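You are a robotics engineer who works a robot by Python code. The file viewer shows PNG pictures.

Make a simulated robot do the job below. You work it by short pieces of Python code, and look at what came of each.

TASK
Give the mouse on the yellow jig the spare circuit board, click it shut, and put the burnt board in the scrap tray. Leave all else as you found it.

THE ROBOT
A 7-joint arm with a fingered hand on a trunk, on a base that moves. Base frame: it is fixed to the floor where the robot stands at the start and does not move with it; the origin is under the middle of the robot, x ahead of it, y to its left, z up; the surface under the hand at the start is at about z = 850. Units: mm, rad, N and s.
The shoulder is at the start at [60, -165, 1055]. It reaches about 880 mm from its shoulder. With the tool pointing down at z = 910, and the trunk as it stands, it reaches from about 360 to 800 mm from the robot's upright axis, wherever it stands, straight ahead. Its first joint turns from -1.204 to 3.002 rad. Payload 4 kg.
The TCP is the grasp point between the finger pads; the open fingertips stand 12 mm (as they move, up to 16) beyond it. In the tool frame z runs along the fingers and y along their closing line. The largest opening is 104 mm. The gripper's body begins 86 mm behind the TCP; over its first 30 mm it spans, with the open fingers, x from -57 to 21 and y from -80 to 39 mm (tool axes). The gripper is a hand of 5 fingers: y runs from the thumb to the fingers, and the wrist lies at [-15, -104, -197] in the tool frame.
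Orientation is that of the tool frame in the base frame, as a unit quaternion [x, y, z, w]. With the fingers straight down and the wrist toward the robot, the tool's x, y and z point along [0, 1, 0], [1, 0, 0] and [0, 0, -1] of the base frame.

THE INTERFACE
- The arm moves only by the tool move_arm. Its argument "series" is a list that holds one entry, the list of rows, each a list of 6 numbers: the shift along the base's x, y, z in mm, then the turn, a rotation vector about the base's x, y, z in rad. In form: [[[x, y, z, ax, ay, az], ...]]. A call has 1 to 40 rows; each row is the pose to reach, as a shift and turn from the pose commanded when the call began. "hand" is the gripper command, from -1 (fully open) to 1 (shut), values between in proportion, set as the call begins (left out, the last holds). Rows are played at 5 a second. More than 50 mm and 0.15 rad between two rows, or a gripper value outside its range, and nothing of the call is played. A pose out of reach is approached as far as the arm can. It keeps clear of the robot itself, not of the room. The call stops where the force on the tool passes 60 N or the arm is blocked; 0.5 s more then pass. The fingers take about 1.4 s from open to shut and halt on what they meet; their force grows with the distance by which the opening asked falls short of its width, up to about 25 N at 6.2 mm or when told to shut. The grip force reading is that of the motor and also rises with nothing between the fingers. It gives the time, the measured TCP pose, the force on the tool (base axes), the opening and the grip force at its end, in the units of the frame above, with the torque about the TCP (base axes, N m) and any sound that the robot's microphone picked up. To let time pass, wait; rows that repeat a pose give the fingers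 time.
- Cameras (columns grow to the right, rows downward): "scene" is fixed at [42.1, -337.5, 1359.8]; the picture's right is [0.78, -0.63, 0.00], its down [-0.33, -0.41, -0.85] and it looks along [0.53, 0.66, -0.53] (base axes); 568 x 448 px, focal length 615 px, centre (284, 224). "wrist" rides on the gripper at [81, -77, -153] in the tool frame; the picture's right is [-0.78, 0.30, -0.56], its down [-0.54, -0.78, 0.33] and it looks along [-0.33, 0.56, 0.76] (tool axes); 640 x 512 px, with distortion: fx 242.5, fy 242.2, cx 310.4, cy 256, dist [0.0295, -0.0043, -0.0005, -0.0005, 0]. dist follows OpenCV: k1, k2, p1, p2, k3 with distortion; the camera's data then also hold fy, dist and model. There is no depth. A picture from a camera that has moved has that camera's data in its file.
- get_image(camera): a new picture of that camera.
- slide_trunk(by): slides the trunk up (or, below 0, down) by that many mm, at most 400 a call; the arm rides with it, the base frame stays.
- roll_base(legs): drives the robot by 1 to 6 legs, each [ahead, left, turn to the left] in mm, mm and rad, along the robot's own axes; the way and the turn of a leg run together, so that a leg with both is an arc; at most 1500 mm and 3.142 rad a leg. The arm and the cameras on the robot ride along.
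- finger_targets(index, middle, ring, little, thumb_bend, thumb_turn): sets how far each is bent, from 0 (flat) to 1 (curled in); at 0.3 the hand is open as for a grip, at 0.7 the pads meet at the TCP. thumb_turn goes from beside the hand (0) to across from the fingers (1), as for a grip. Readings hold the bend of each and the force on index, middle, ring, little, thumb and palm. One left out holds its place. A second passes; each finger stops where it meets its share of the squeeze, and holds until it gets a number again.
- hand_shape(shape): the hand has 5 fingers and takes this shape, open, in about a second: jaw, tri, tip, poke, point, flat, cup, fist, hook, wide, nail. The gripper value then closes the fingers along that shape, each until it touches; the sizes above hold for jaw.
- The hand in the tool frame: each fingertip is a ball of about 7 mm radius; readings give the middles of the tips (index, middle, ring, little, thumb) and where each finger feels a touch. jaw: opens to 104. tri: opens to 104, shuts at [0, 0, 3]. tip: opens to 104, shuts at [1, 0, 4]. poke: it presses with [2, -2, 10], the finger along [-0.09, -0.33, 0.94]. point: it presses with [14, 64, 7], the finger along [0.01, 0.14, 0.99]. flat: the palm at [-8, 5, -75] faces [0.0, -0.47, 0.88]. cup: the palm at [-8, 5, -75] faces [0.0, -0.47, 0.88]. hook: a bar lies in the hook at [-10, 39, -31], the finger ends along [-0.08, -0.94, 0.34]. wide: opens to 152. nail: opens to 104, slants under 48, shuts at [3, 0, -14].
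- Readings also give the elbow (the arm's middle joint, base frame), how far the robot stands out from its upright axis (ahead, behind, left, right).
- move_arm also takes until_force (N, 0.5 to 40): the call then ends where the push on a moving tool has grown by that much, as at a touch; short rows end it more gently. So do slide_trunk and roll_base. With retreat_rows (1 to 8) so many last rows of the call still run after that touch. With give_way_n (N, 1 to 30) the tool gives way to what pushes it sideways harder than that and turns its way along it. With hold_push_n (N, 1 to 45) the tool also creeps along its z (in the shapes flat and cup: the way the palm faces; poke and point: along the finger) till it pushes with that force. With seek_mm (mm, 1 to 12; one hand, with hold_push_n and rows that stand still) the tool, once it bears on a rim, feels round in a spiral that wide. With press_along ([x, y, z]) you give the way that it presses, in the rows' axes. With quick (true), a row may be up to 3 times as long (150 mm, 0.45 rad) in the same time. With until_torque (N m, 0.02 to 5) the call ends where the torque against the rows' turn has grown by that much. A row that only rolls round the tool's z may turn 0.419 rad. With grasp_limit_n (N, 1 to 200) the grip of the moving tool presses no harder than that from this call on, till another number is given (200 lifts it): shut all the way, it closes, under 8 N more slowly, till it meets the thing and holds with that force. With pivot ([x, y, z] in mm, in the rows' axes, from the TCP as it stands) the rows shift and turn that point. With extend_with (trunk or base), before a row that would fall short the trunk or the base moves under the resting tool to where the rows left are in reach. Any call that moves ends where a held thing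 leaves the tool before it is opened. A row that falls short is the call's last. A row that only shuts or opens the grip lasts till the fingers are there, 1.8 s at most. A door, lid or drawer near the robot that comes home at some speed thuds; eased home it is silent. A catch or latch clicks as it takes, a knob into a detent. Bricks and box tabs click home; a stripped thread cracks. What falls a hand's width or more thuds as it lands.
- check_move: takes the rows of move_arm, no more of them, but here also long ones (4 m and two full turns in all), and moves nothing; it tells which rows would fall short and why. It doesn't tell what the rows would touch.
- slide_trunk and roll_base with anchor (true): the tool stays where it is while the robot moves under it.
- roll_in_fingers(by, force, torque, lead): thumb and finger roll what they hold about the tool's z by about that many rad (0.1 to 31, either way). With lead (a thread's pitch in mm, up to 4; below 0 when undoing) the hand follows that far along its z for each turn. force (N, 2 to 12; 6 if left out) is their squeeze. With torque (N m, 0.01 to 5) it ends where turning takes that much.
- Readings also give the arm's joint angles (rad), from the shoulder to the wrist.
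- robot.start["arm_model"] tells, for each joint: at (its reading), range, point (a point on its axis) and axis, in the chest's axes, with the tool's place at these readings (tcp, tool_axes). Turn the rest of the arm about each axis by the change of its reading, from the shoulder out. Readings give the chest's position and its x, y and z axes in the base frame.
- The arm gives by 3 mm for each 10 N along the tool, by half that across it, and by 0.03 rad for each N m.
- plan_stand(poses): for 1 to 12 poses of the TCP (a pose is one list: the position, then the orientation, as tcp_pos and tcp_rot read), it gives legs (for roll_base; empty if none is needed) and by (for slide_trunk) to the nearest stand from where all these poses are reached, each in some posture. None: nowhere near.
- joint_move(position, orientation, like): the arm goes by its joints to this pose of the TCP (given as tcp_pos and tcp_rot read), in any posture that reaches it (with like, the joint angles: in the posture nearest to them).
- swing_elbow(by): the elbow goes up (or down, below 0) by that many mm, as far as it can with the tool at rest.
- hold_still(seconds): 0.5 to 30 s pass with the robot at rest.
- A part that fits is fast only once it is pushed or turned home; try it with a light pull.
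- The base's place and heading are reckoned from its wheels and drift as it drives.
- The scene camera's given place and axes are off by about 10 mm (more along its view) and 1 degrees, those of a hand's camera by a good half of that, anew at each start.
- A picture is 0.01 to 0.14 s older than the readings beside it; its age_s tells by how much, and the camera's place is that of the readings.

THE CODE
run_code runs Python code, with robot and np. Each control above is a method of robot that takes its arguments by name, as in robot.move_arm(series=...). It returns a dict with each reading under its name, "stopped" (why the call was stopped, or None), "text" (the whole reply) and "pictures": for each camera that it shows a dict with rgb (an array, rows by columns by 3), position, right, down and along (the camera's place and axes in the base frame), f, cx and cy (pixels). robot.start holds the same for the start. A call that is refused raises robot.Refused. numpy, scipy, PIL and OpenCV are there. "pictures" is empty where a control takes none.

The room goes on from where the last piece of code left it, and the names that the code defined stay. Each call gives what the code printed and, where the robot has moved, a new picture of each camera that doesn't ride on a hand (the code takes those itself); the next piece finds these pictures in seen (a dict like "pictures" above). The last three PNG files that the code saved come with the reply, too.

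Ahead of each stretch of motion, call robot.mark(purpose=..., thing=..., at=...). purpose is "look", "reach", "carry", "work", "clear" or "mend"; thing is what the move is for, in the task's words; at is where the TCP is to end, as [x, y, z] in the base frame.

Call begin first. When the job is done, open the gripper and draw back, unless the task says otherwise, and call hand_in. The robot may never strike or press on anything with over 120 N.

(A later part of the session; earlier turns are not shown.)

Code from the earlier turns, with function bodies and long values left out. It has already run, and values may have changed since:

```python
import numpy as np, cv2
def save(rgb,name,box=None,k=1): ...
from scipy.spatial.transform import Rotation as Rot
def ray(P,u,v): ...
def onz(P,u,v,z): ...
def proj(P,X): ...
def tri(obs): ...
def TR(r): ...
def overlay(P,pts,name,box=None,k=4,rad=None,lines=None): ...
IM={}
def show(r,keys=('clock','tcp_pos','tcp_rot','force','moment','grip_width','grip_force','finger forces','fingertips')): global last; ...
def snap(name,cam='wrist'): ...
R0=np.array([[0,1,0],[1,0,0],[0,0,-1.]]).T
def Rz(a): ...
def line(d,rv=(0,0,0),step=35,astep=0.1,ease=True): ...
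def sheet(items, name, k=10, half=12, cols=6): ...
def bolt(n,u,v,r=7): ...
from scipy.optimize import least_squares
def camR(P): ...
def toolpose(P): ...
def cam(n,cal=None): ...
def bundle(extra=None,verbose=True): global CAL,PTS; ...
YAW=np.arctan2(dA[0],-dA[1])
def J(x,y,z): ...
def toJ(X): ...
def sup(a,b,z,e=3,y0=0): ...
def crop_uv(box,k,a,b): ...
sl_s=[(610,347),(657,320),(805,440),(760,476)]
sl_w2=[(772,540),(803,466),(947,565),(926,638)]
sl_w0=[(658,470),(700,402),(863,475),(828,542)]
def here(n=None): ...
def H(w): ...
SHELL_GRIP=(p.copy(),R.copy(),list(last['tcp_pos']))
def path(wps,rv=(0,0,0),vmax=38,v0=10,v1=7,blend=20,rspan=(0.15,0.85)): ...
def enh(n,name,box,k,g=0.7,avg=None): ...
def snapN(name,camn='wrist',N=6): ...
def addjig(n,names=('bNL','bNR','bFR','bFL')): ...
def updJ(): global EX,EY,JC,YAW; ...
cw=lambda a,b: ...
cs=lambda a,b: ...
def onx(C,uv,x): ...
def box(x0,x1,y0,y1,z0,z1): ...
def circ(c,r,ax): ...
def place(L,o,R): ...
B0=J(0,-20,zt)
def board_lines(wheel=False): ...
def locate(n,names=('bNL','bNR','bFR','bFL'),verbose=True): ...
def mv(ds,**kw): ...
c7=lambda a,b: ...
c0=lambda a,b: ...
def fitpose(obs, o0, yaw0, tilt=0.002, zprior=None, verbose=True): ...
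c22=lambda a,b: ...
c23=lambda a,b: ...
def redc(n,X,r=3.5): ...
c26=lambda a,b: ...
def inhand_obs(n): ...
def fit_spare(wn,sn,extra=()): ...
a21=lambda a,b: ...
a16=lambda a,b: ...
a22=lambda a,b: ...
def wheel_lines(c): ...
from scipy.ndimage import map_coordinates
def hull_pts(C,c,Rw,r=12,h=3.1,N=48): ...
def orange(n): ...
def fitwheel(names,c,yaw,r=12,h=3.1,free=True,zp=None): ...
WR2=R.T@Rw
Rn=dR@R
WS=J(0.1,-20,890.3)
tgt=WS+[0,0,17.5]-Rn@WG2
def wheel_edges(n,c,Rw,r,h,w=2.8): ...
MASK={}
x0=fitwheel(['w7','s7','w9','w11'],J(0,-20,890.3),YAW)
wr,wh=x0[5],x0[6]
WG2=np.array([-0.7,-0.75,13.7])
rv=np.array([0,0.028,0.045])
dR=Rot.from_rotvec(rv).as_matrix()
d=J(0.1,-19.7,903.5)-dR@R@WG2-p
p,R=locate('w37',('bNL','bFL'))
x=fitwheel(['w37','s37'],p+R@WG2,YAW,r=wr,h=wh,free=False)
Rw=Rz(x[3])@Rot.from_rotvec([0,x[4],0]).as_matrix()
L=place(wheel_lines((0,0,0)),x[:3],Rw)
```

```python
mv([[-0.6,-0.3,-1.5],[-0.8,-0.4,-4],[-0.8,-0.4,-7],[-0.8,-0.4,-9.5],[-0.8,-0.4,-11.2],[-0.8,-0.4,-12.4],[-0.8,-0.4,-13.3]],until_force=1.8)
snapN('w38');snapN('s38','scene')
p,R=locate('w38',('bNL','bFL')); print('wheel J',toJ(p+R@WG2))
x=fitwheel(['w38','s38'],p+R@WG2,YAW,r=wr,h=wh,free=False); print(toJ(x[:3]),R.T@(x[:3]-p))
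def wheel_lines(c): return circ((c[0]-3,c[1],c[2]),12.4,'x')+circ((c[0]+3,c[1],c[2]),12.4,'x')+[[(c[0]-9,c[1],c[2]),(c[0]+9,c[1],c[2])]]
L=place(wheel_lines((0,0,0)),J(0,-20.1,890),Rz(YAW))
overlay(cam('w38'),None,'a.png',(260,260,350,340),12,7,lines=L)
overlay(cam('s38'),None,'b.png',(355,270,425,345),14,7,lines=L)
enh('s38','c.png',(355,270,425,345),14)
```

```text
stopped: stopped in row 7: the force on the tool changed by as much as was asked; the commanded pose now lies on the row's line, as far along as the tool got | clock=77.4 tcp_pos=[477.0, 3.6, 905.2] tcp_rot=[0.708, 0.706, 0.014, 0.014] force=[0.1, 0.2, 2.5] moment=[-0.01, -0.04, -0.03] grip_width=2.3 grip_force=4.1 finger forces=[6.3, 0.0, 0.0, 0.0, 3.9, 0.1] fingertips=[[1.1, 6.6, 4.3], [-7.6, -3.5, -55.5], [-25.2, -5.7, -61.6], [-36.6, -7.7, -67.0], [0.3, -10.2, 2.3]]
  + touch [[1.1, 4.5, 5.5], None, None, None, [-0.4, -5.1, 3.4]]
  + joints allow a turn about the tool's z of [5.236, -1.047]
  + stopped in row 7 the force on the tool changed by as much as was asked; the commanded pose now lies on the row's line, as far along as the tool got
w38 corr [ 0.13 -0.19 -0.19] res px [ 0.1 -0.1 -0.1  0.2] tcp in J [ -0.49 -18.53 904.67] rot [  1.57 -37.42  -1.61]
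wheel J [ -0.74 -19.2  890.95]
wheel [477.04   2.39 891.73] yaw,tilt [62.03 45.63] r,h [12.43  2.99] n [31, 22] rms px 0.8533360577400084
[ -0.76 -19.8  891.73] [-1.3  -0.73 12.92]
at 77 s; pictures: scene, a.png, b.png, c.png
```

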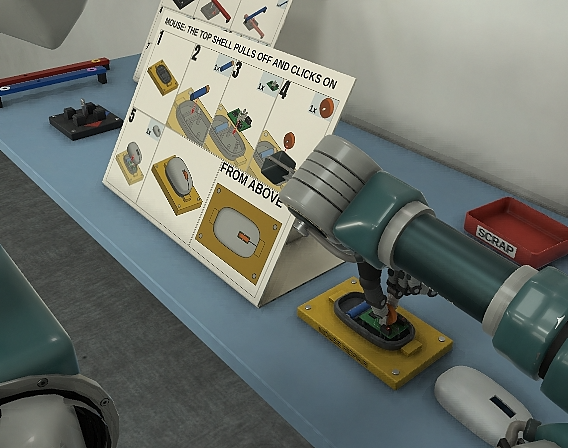

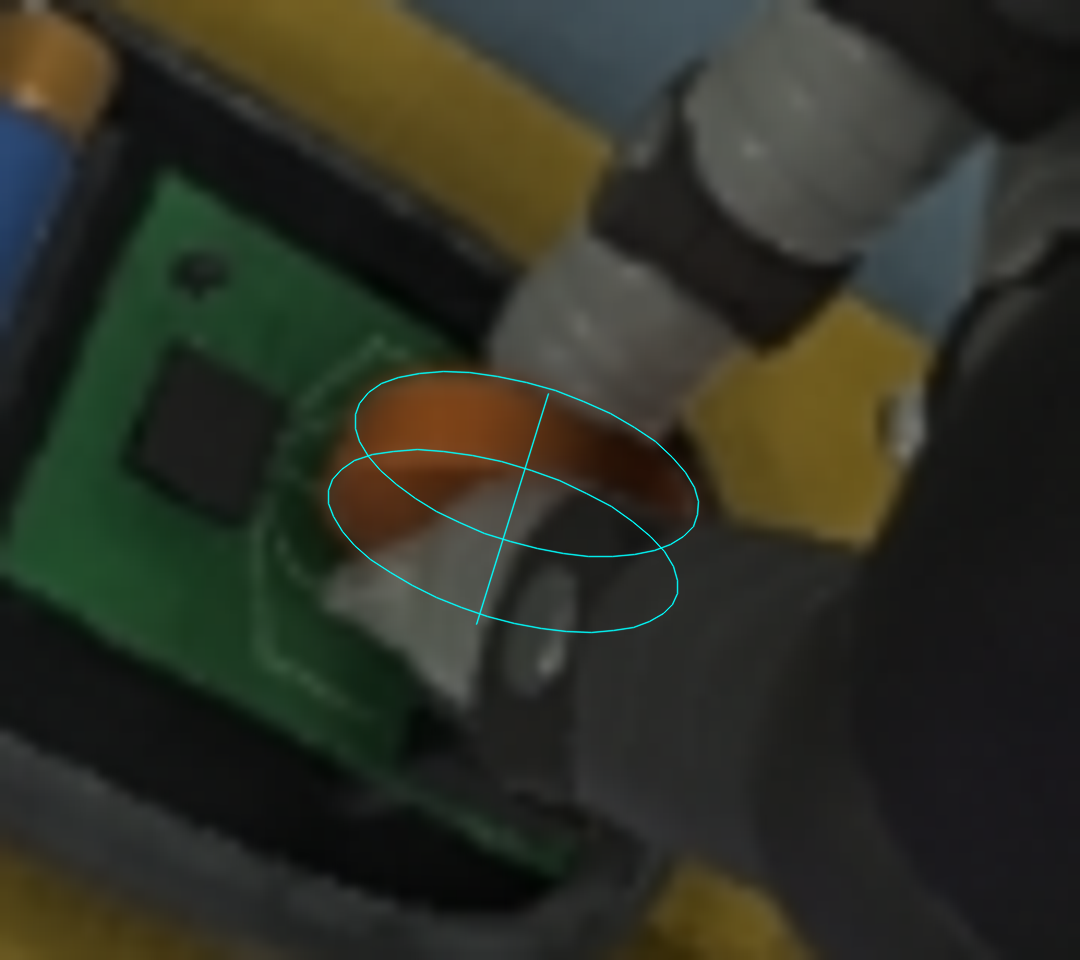

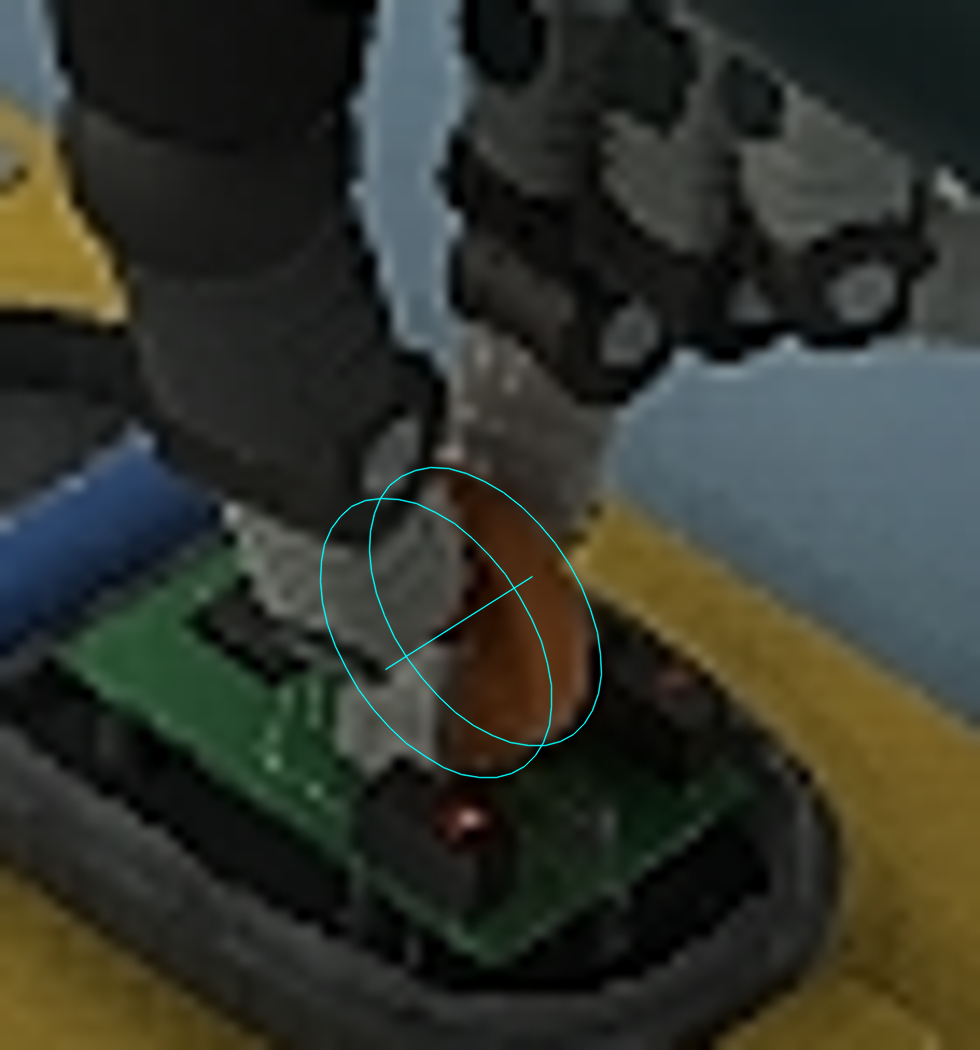

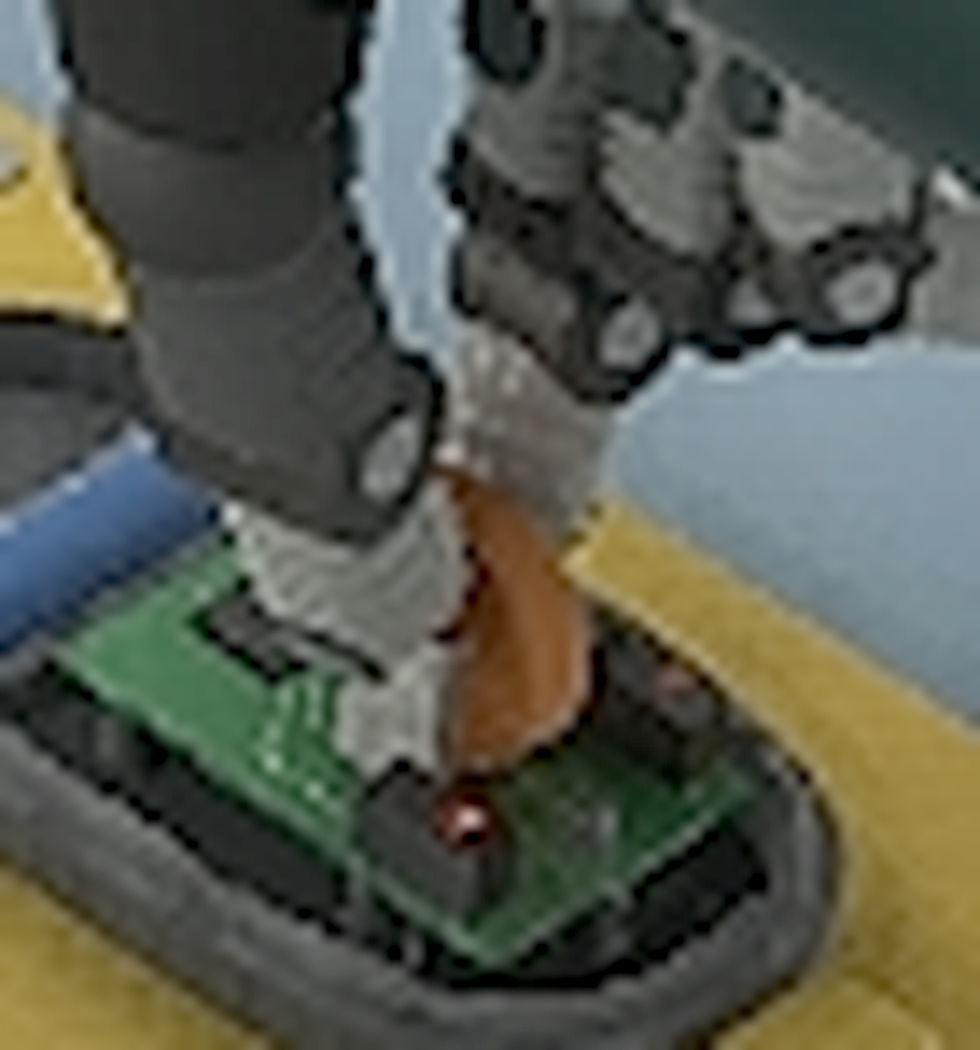

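```python
robot.mark(purpose="clear",thing="the scroll wheel",at=(p+[0,0,35]).tolist())
rvb=Rot.from_matrix(Rz(-0.03)@R0@R.T).as_rotvec()
mv([[0,0,0],[0,0,0.5],[0,0,3],np.r_[0,0,12,rvb*.3],np.r_[0,-2,25,rvb*.7],np.r_[0,-6,35,rvb]],hand=H(40))
snapN('w39');snapN('s39','scene')
p,R=locate('w39',('bNL','bFL'))
x=fitwheel(['w39','s39'],J(0,-20.1,890),YAW,r=wr,h=wh,free=False); print(toJ(x[:3]))
x=fitwheel(['w9','s9'],J(0,-20.1,890),YAW,r=wr,h=wh,free=False); print('before',toJ(x[:3]))
L=place(wheel_lines((0,0,0)),J(0,-20.1,890),Rz(YAW))+place(board_lines()[:2],B0,Rz(YAW))
overlay(cam('w39'),None,'a.png',(225,265,315,350),12,7,lines=L)
enh('s39','b.png',(345,290,420,350),15)
enh('w39','c.png',(225,265,315,350),12)
```

```text
stopped: None | clock=80.1 tcp_pos=[476.9, -2.1, 940.4] tcp_rot=[0.716, 0.698, -0.002, -0.001] force=[-0.5, -1.2, -0.9] moment=[0.03, 0.0, -0.01] grip_width=41.8 grip_force=0.0 finger forces=[0.1, 0.0, 0.1, 0.0, 0.1, 0.0] fingertips=[[-0.1, 27.9, 3.9], [-9.2, -4.3, -47.0], [-24.2, -7.7, -55.0], [-36.7, -8.8, -62.0], [0.5, -28.1, 2.9]]
  + joints allow a turn about the tool's z of [5.236, -1.047]
w39 corr [-0.04  0.41 -0.02] res px [-0. -0. -0.  0.] tcp in J [ -1.16 -23.37 940.46] rot [ -1.8    5.22 -26.69]
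wheel [476.95   2.51 890.35] yaw,tilt [21.55 38.96] r,h [12.41  2.99] n [38, 35] rms px 0.6402107513472535
[ -0.85 -19.68 890.35]
wheel [477.92   2.15 890.25] yaw,tilt [26.15 28.44] r,h [12.42  2.99] n [38, 34] rms px 0.4892960440502339
before [  0.11 -20.06 890.25]
at 80 s; pictures: scene, a.png, b.png, c.png
```

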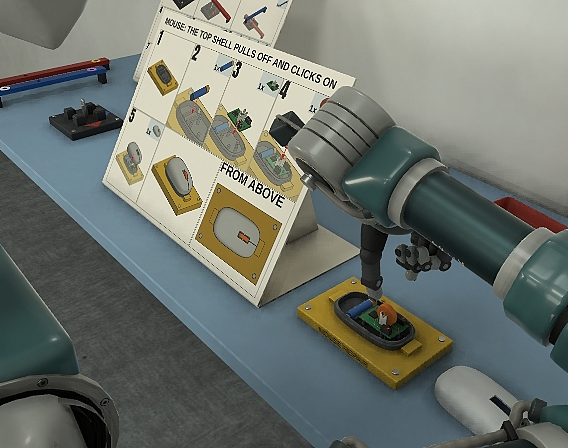

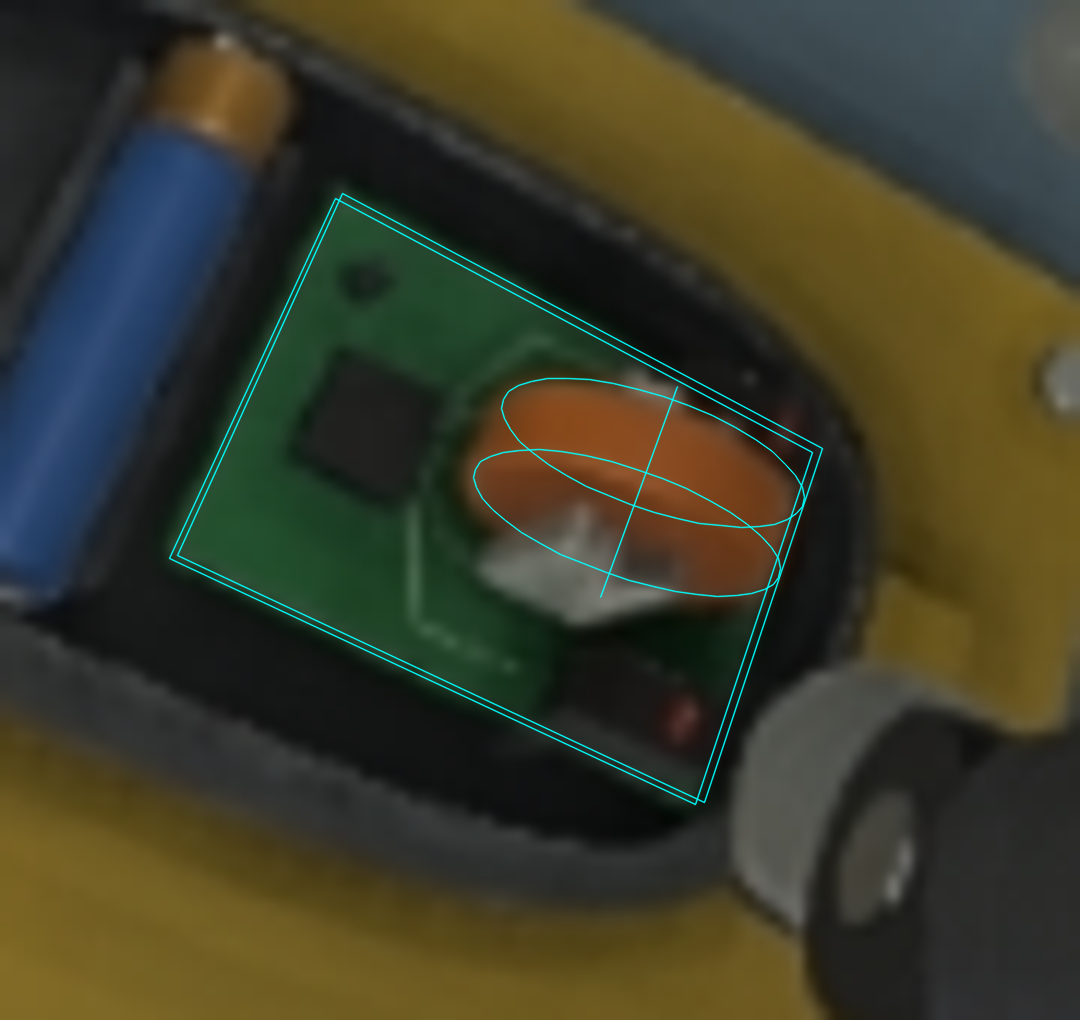

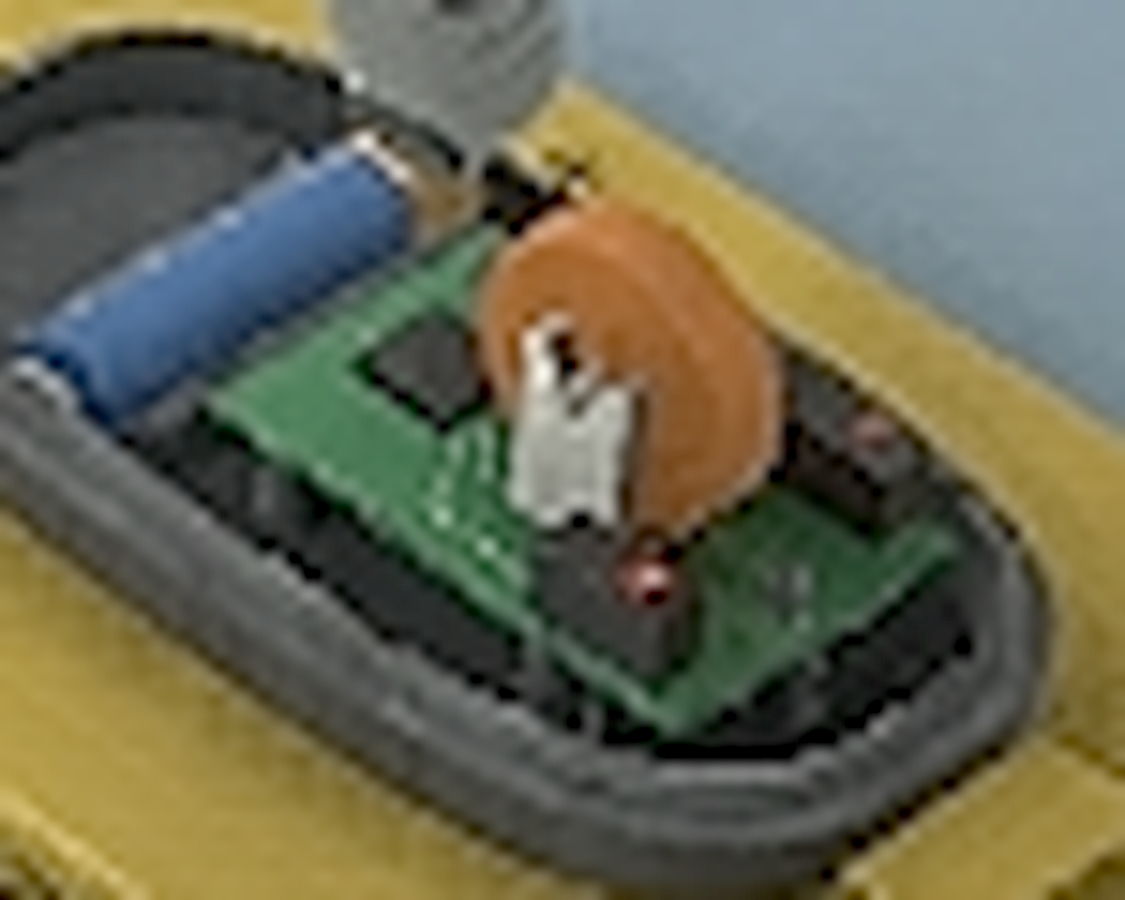

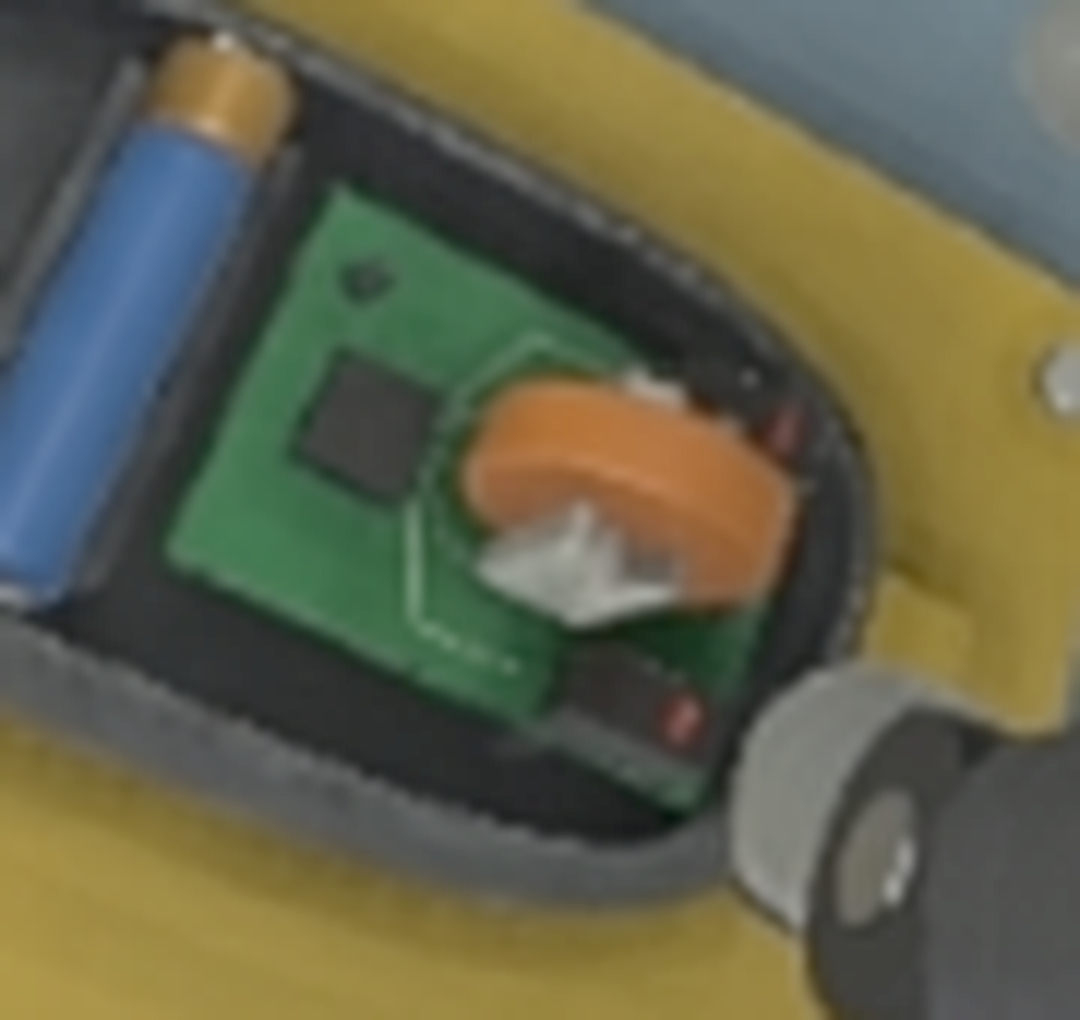

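```python
SLOT=[]
for a,b,c in zip(sl_s,sl_w2,sl_w0):
    X,e=tri([(cam('s0'),*crop_uv((310,265),9,*a)),(cam('w2'),*crop_uv((200,250),8,*b)),(cam('w0'),*crop_uv((115,300),9,*c))]); SLOT.append(toJ(X)-[0,0,872]); print(toJ(X),e)
SLOT=np.array(SLOT)
TH,PH=np.meshgrid(np.linspace(0,2*np.pi,120,endpoint=False),np.linspace(0,np.pi/2*.98,22)); TH=TH.ravel();PH=PH.ravel()
sp=lambda v,e:np.sign(v)*np.abs(v)**(2/e)
def shell_pts(q,th=TH,ph=PH):
    a,b,e,n,h,h1,z0,tp,x0,y0=q
    rr=sp(np.cos(ph),n); y=b*sp(np.sin(th),e)*rr; x=a*sp(np.cos(th),e)*rr*(1+tp*y/50)
    return np.stack([x+x0,y+y0,z0+(h+h1*y/50)*np.sin(ph)**(2/n)],1)
# sample evenly in height near the seam
PH=np.repeat(np.arcsin(np.linspace(0,.995,22)**1.4),120); TH=np.tile(np.linspace(0,2*np.pi,120,endpoint=False),22)
def shell_edges(n,o,Rs,q,w=2.5):
    C=cam(n); M=shell_pts(q,TH,PH); uv=proj(C,M@Rs.T+o); idx=cv2.convexHull(uv.astype(np.float32),returnPoints=False)[:,0]
    U=uv[idx]; cen=U.mean(0); A=IM[n]['rgb'].astype(float); out=[]; lastp=None
    for i in range(len(U)):
        if lastp is not None and np.linalg.norm(U[i]-lastp)<2: continue
        lastp=U[i]
        if MASK.get(n) and MASK[n](U[i]): continue
        tg=U[(i+2)%len(U)]-U[i-2]; nr=np.array([tg[1],-tg[0]]); nr/=np.linalg.norm(nr)
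        if nr@(U[i]-cen)<0: nr=-nr
        s=np.linspace(-w,w,25); P=np.stack([map_coordinates(A[...,k],[U[i,1]+s*nr[1],U[i,0]+s*nr[0]],order=1) for k in range(3)],1)
        ci,co=P[:2].mean(0),P[-2:].mean(0)
        if np.ptp(ci)>0.22*ci.max() or ci.max()<55 or np.linalg.norm(ci-co)<25: continue
        Wt=np.eye(3)*.4+np.ones((3,3))/3
        pr=((P-co)@Wt)@((ci-co)@Wt)/np.sum(((ci-co)@Wt)**2)
        k=np.where(pr<.5)[0]
        if len(k)==0 or k[0]==0: continue
        k=k[0]; ss=s[k-1]+(s[k]-s[k-1])*(pr[k-1]-.5)/(pr[k-1]-pr[k])
        out.append((idx[i],U[i]+ss*nr,nr))
    return C,out
def polymask(*polys):
    ps=[np.array(p_,np.float32) for p_ in polys]
    return lambda uv:any(cv2.pointPolygonTest(p_,(float(uv[0]),float(uv[1])),False)>=0 for p_ in ps)
HANDW=[(268,395),(268,360),(322,322),(330,300),(365,265),(420,260),(420,420)]
MASK['w2']=polymask(HANDW); MASK['w9']=polymask(HANDW)
MASK['w3']=polymask([(272,372),(272,343),(318,330),(326,310),(346,286),(420,260),(420,420)])
SJ=J(0,0,872); q=np.array([29,51,3,3,28,2,0,0,0,0.]); q0=q.copy()
for it in range(6):
    E=[shell_edges(n,SJ,Rz(YAW),q,w=4 if it<2 else 2.5) for n in ('s0','w0','w1','w2','w3')]
    def res(y):
        M=shell_pts(y,TH,PH)@Rz(YAW).T+SJ
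        return np.r_[np.concatenate([((proj(C,M[[e[0] for e in ed]])-np.array([e[1] for e in ed]))*np.array([e[2] for e in ed])).sum(1)/.4 for C,ed in E]),(y-q0)/np.array([3,3,1,1,4,4,2,.1,1,1])]
    s=least_squares(res,q,loss='soft_l1'); q=s.x
print(q,np.sqrt(np.mean(s.fun**2))*.4,[len(e) for _,e in E])
def shell_outline(n,o,Rs):
    M=shell_pts(q,TH,PH)@Rs.T+o; idx=cv2.convexHull(proj(cam(n),M).astype(np.float32),returnPoints=False)[:,0]
    return [M[np.r_[idx,idx[0]]],(SLOT@Rs.T+o)[[0,1,2,3,0]]]
overlay(cam('s0'),None,'a.png',(310,265,440,370),8,lines=shell_outline('s0',SJ,Rz(YAW)))
PK=np.array([479.5,-132,850.]) 
overlay(cam('s22'),None,'b.png',(420,350,550,448),8,lines=shell_outline('s22',PK,Rz(-.03)))
overlay(cam('w39'),None,'c.png',(290,310,420,420),8,lines=shell_outline('w39',PK,Rz(-.03)))
```

```text
[ -4.44  -7.28 900.1 ] [0.3, 0.2, 0.1]
[  4.66  -7.65 900.2 ] [0.2, 0.2, 0.2]
[  4.63 -32.53 896.29] [0.1, 0.2, 0.2]
[ -4.36 -32.79 895.61] [0.3, 0.2, 0.2]
[29.   51.71  3.27  4.35 24.31  1.61  0.45 -0.    0.17 -0.23] 0.21776468331777604 [78, 79, 82, 65, 59]
at 80 s; pictures: a.png, b.png, c.png
```

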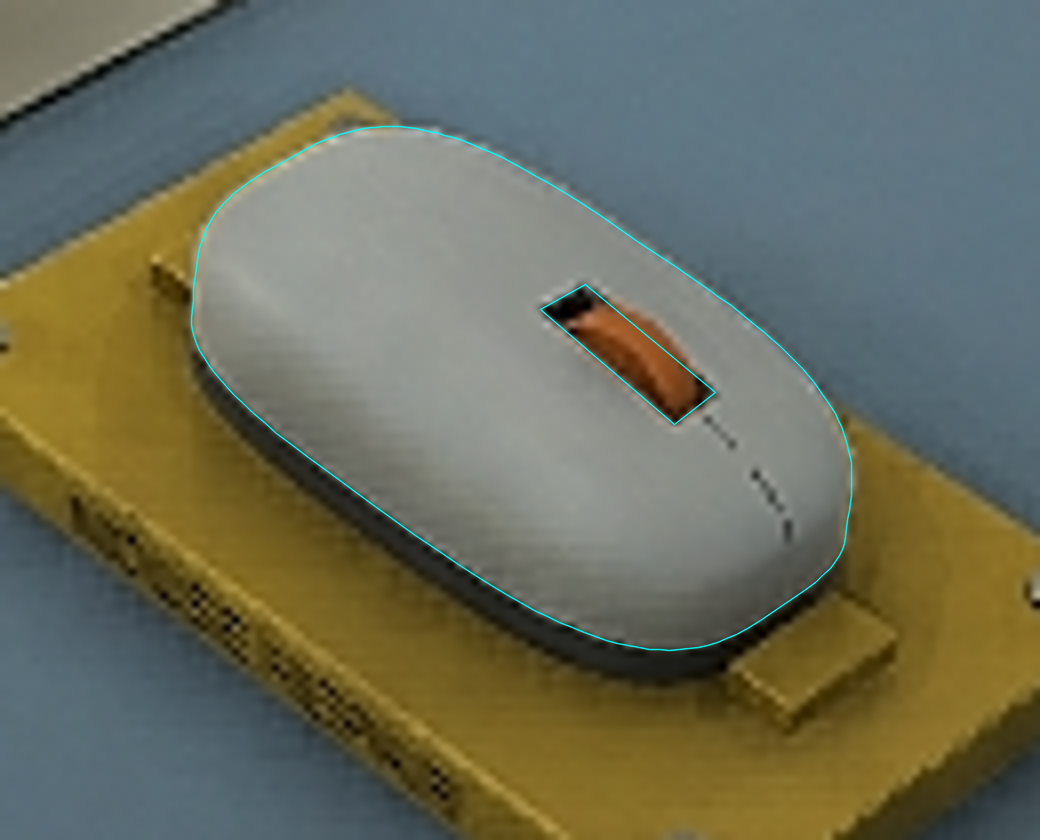

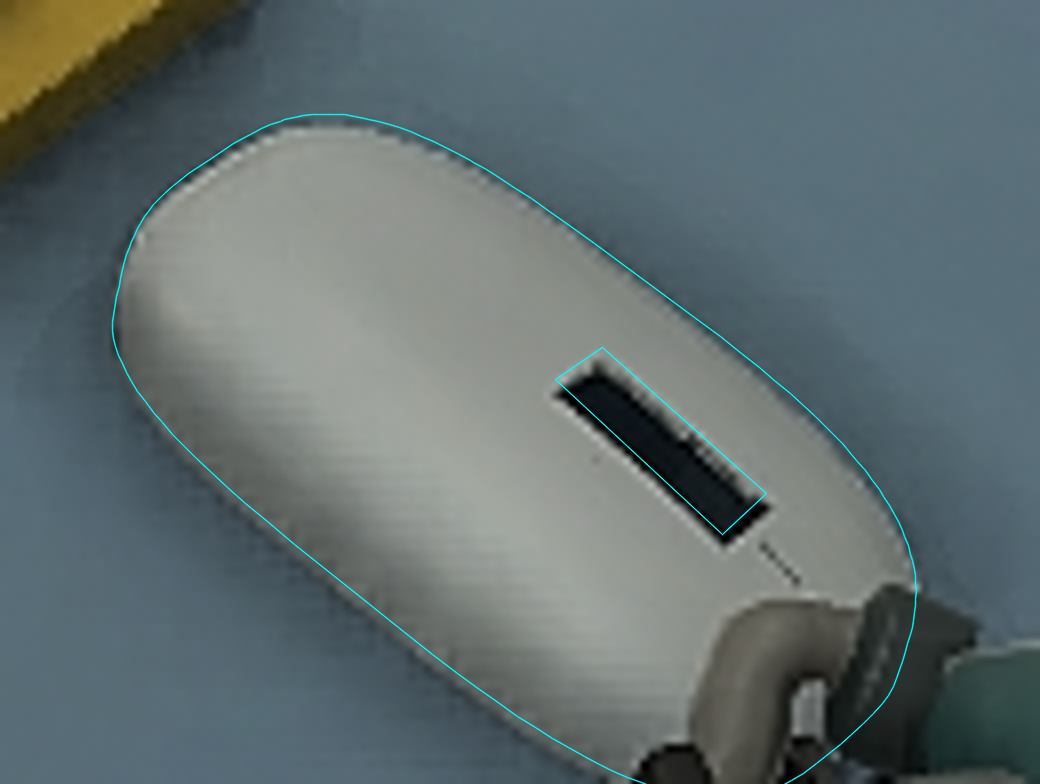

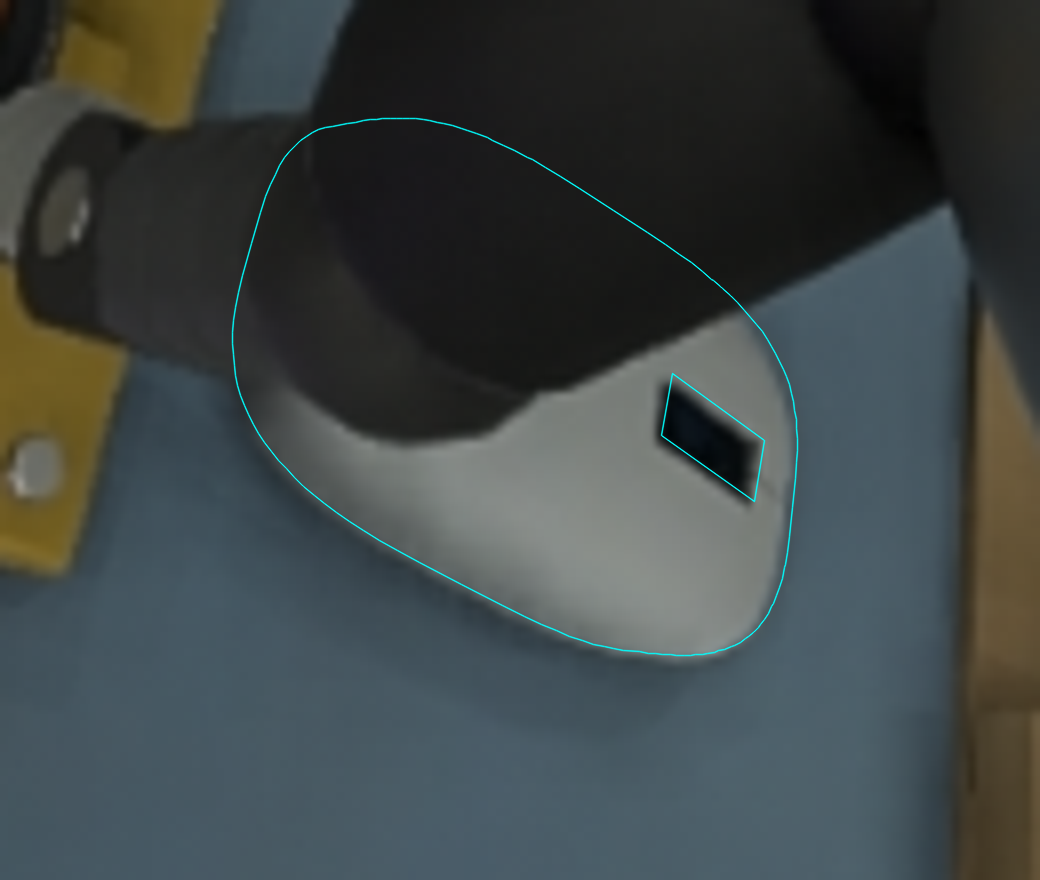

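```python
def fitshell(names,o,yaw,slotobs=(),tilt=.03,zp=None,t0=(0,0)):
    x=np.r_[o,yaw,t0]; RS=lambda x:Rot.from_rotvec([x[4],x[5],0]).as_matrix()@Rz(x[3]); M0=shell_pts(q,TH,PH)
    Cs={n:cam(n) for n,_,_ in slotobs}
    for it in range(6):
        E=[shell_edges(n,x[:3],RS(x),q,w=4.5 if it<2 else 2.5) for n in names]
        def res(y):
            Rm=RS(y)
            r=[((proj(C,M0[[e[0] for e in ed]]@Rm.T+y[:3])-np.array([e[1] for e in ed]))*np.array([e[2] for e in ed])).sum(1)/.5 for C,ed in E if ed]
            r+=[(proj(Cs[n],Rm@SLOT[i]+y[:3])[0]-uv)/.35 for n,i,uv in slotobs]
            r.append(y[4:]/tilt)
            if zp: r.append([(y[2]-zp[0])/zp[1]])
            return np.concatenate(r)
        s=least_squares(res,x,loss='cauchy',x_scale=[1,1,1,.02,.02,.02]); x=s.x
    print('shell',x[:3],'J',toJ(x[:3]),'yaw,tx,ty',x[3:]*1000,'n',[len(e) for _,e in E],'med px',np.median(np.abs(s.fun))*.5)
    return x[:3],RS(x)
MASK['s22']=polymask([(495,448),(505,422),(560,420),(560,448)])
MASK['w39']=polymask([(300,300),(300,362),(345,368),(390,350),(420,300)])
MASK['w8']=MASK['w3']
k22=lambda a,b:crop_uv((420,350),8,a,b)
PO,PR=fitshell(['s22','w39','w8'],PK,-.03,[('s22',0,k22(552,393)),('s22',1,k22(598,362)),('s22',2,k22(773,506)),('s22',3,k22(726,548))],tilt=.005)
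pyaw=np.arctan2(PR[1,0],PR[0,0])
# as first gripped: shell in the tool frame
SG=SHELL_GRIP; C4=cam('w4'); SHT=C4['R'].T@(SJ-C4['p']); print('shell in tool at first',SHT)
tgt=np.array([PO[0]+0.3,PO[1]-0.3,912.])
robot.mark(purpose="reach",thing="the mouse's top shell",at=[PO[0],PO[1],862])
rv=Rot.from_matrix(Rz(pyaw)@R0@R.T).as_rotvec(); d=tgt-p
show(robot.move_arm(series=[path([[d[0],d[1]*.8,-4],d],rv=rv,blend=30,vmax=34)],hand=H(90)))
show(robot.hand_shape(shape='tri'))
snapN('w40');snapN('s40','scene')
p,R=locate('w40',('bNR','bFR','bFL','bNL')); print(p)
overlay(cam('w40'),None,'a.png',(200,220,400,420),5,lines=shell_outline('w40',PO,PR))
enh('w40','b.png',(60,170,210,290),8)
```

```text
shell [ 478.98 -132.47  848.44] J [  -1.67 -154.68  848.44] yaw,tx,ty [-23.44   7.64  15.05] n [67, 38, 52] med px 0.2609450193244288
shell in tool at first [-0.18 -0.07 10.22]
stopped: None | clock=81.9 tcp_pos=[478.2, -134.7, 909.6] tcp_rot=[0.717, 0.697, 0.002, 0.0] force=[-0.2, -0.8, 0.0] moment=[0.0, 0.01, -0.02] grip_width=89.3 grip_force=0.1 finger forces=[0.0, 0.1, 0.1, 0.1, 0.0, 0.1] fingertips=[[-0.4, 51.6, 4.0], [-9.2, -4.3, -47.0], [-24.2, -7.7, -55.0], [-36.7, -8.8, -62.0], [-0.1, -53.4, 2.7]]
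  + joints allow a turn about the tool's z of [5.236, -0.873]
stopped: None | clock=82.8 tcp_pos=[479.4, -134.1, 910.7] tcp_rot=[0.717, 0.697, 0.002, 0.0] force=[0.4, 0.5, -0.8] moment=[-0.01, 0.03, -0.02] grip_width=92.4 grip_force=0.1 finger forces=[0.0, 0.0, 0.0, 0.0, 0.1, 0.0] fingertips=[[7.2, 56.0, 4.2], [-9.1, 54.4, 3.8], [-24.2, -7.7, -55.0], [-36.7, -8.8, -62.0], [-0.2, -59.3, 1.2]]
w40 corr [-1.16  0.58  0.39] res px [-0.   0.1  0.   0.  -0.  -0.1] tcp in J [  -2.08 -155.64  911.01] rot [  4.07  -1.77 -25.33]
[ 478.59 -133.44  911.01]
at 84 s; pictures: scene, a.png, b.png
```

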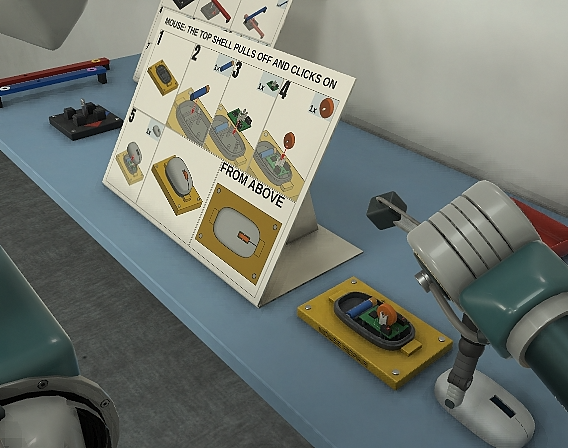

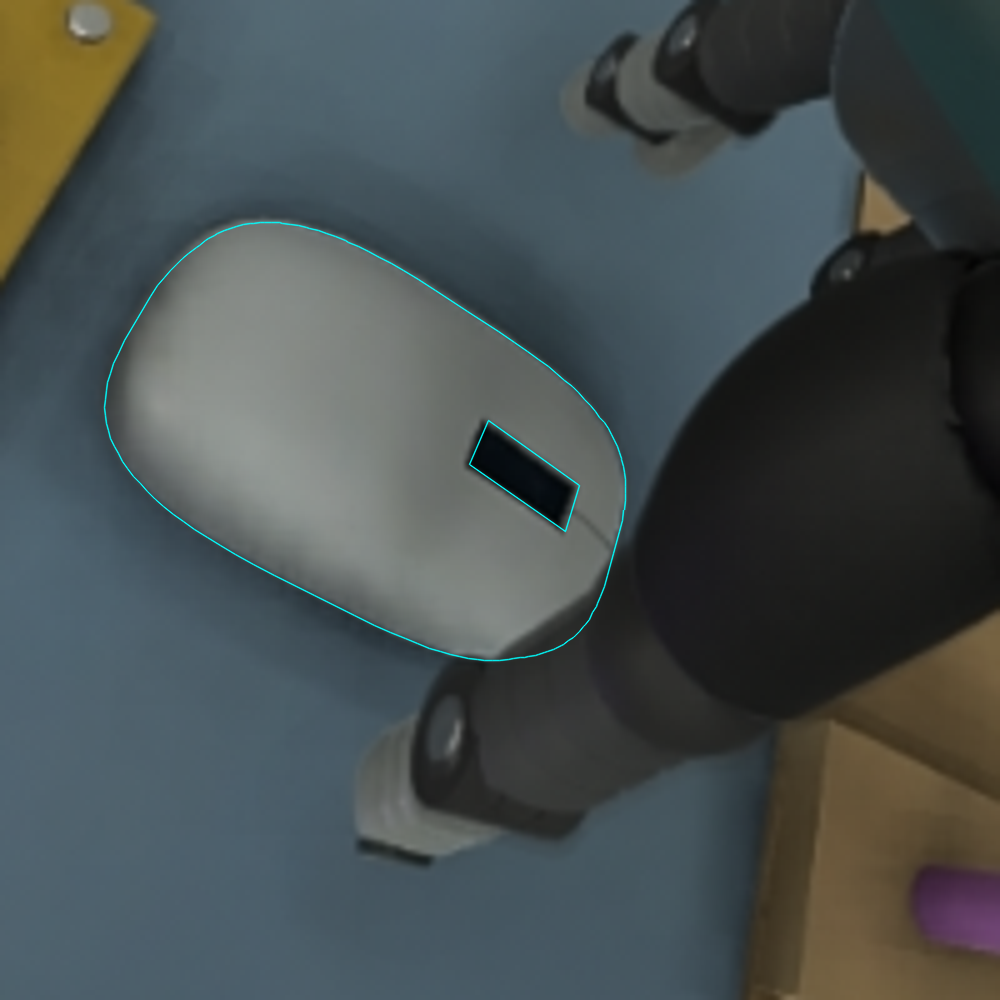

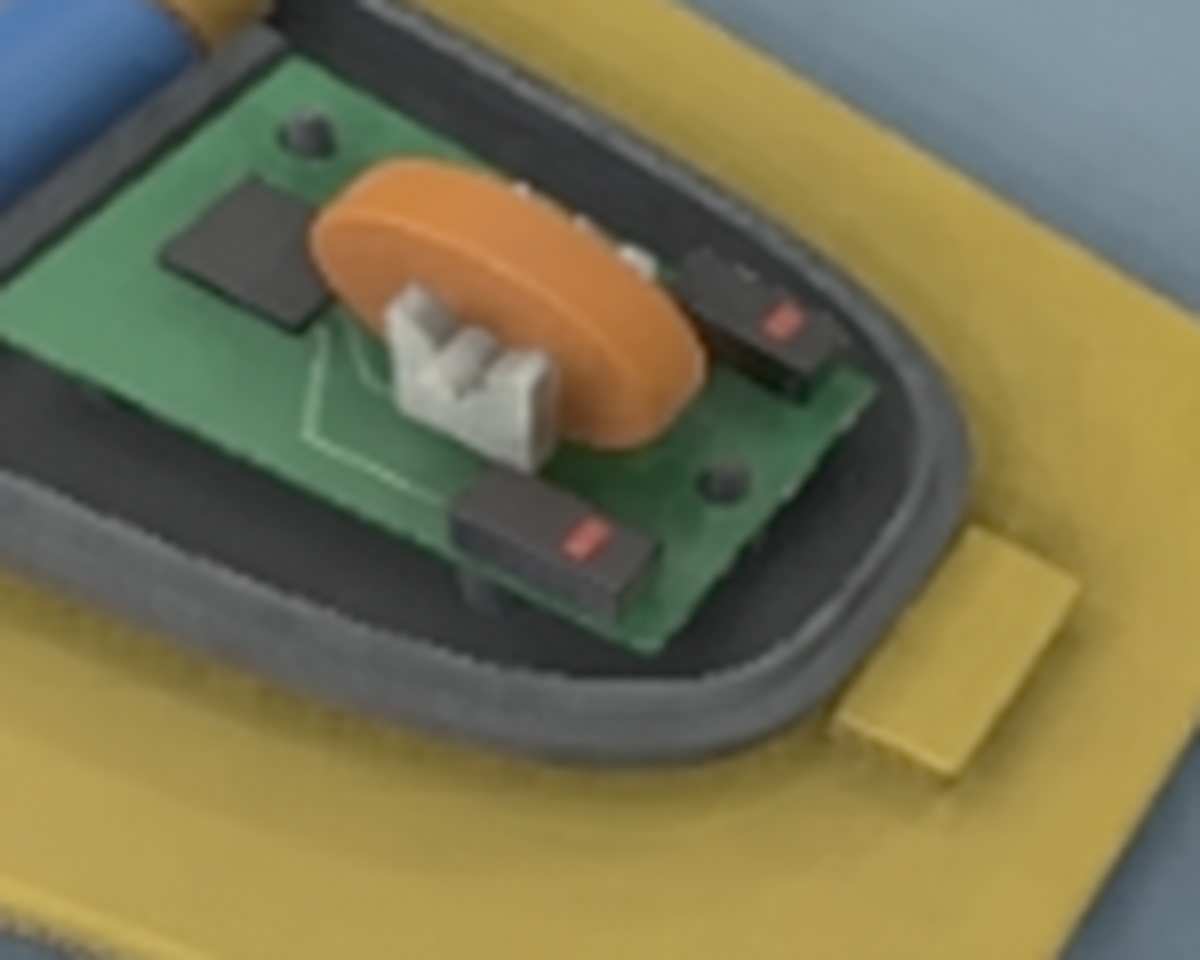

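```python
d=np.array([PO[0]+0.3,PO[1],863.2])-p
show(robot.move_arm(series=[line(d,(-0.002,0.001,0.002),step=13)],hand=H(78)))
snapN('w41')
p,R=locate('w41',('bNR','bFR')); print(p)
```

```text
stopped: None | clock=87.7 tcp_pos=[481.9, -132.4, 861.0] tcp_rot=[0.717, 0.697, 0.001, 0.0] force=[0.7, -0.1, -0.2] moment=[-0.03, -0.01, 0.01] grip_width=80.5 grip_force=0.1 finger forces=[0.1, 0.0, 0.0, 0.1, 0.0, 0.0] fingertips=[[9.7, 45.0, 5.3], [-9.1, 45.3, 4.1], [-24.2, -7.7, -55.0], [-36.4, -7.9, -62.1], [-0.4, -47.4, 3.5]]
  + joints allow a turn about the tool's z of [5.236, -0.698]
w41 corr [0.07 0.23 0.19] res px [ 0.   0.1  0.  -0.1] tcp in J [   0.7  -154.9   861.87] rot [  3.02   1.06 -26.44]
[ 481.36 -132.64  861.87]
at 88 s; pictures: scene
```

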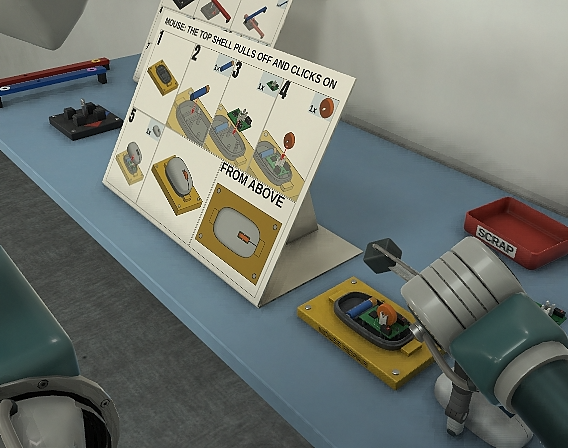

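```python
mv([[-0.7,0,0.4]]*3,hand=1,grasp_limit_n=200)
snapN('w42')
robot.mark(purpose="carry",thing="the mouse's top shell",at=J(0,0,886).tolist())
mv([[0,0,2],[0,0,7],[0,0,17],[0,1,32],[0,4,48],[0,10,60]])
snapN('w43');snapN('s43','scene')
p,R=locate('w43',('bNR','bFR','bFL','bNL')); print(p)
enh('w43','a.png',(220,220,380,380),7,g=.8)
enh('s43','b.png',(420,310,560,448),8,g=.8)
```

```text
stopped: None | clock=89.8 tcp_pos=[479.6, -133.2, 863.3] tcp_rot=[0.717, 0.697, 0.002, 0.0] force=[0.3, 0.3, 0.4] moment=[0.03, 0.0, -0.01] grip_width=55.8 grip_force=13.2 finger forces=[1.2, 0.0, 0.0, 0.1, 1.1, 0.0] fingertips=[[9.8, 29.1, 4.9], [-8.8, 32.4, 3.9], [-24.2, -7.7, -55.0], [-36.4, -7.9, -62.1], [-0.7, -41.4, 3.6]]
  + mean force [-0.14, 0.13, 0.27]
  + touch [[8.8, 22.8, 5.6], None, None, None, [0.0, -33.9, 3.5]]
  + joints allow a turn about the tool's z of [5.236, -0.698]
stopped: None | clock=91.5 tcp_pos=[480.9, -123.7, 922.5] tcp_rot=[0.717, 0.697, 0.002, 0.0] force=[0.6, 0.3, -0.3] moment=[0.01, -0.02, 0.01] grip_width=45.2 grip_force=24.2 finger forces=[13.2, 12.1, 0.1, 0.0, 25.3, 0.0] fingertips=[[9.0, 29.1, 4.4], [-9.5, 29.4, 3.8], [-25.8, -5.0, -65.1], [-36.4, -5.3, -69.3], [-0.9, -37.8, 3.7]]
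  + touch [[8.6, 24.7, 4.1], [-8.9, 24.4, 4.4], None, None, [0.3, -33.7, 2.5]]
  + joints allow a turn about the tool's z of [5.236, -0.873]
w43 corr [-0.7   0.08  0.09] res px [ 0.1  0.  -0.   0.1 -0.1 -0. ] tcp in J [  -0.01 -145.91  922.98] rot [  2.13  -0.59 -25.24]
[ 480.46 -123.68  922.98]
at 91 s; pictures: scene, a.png, b.png
```

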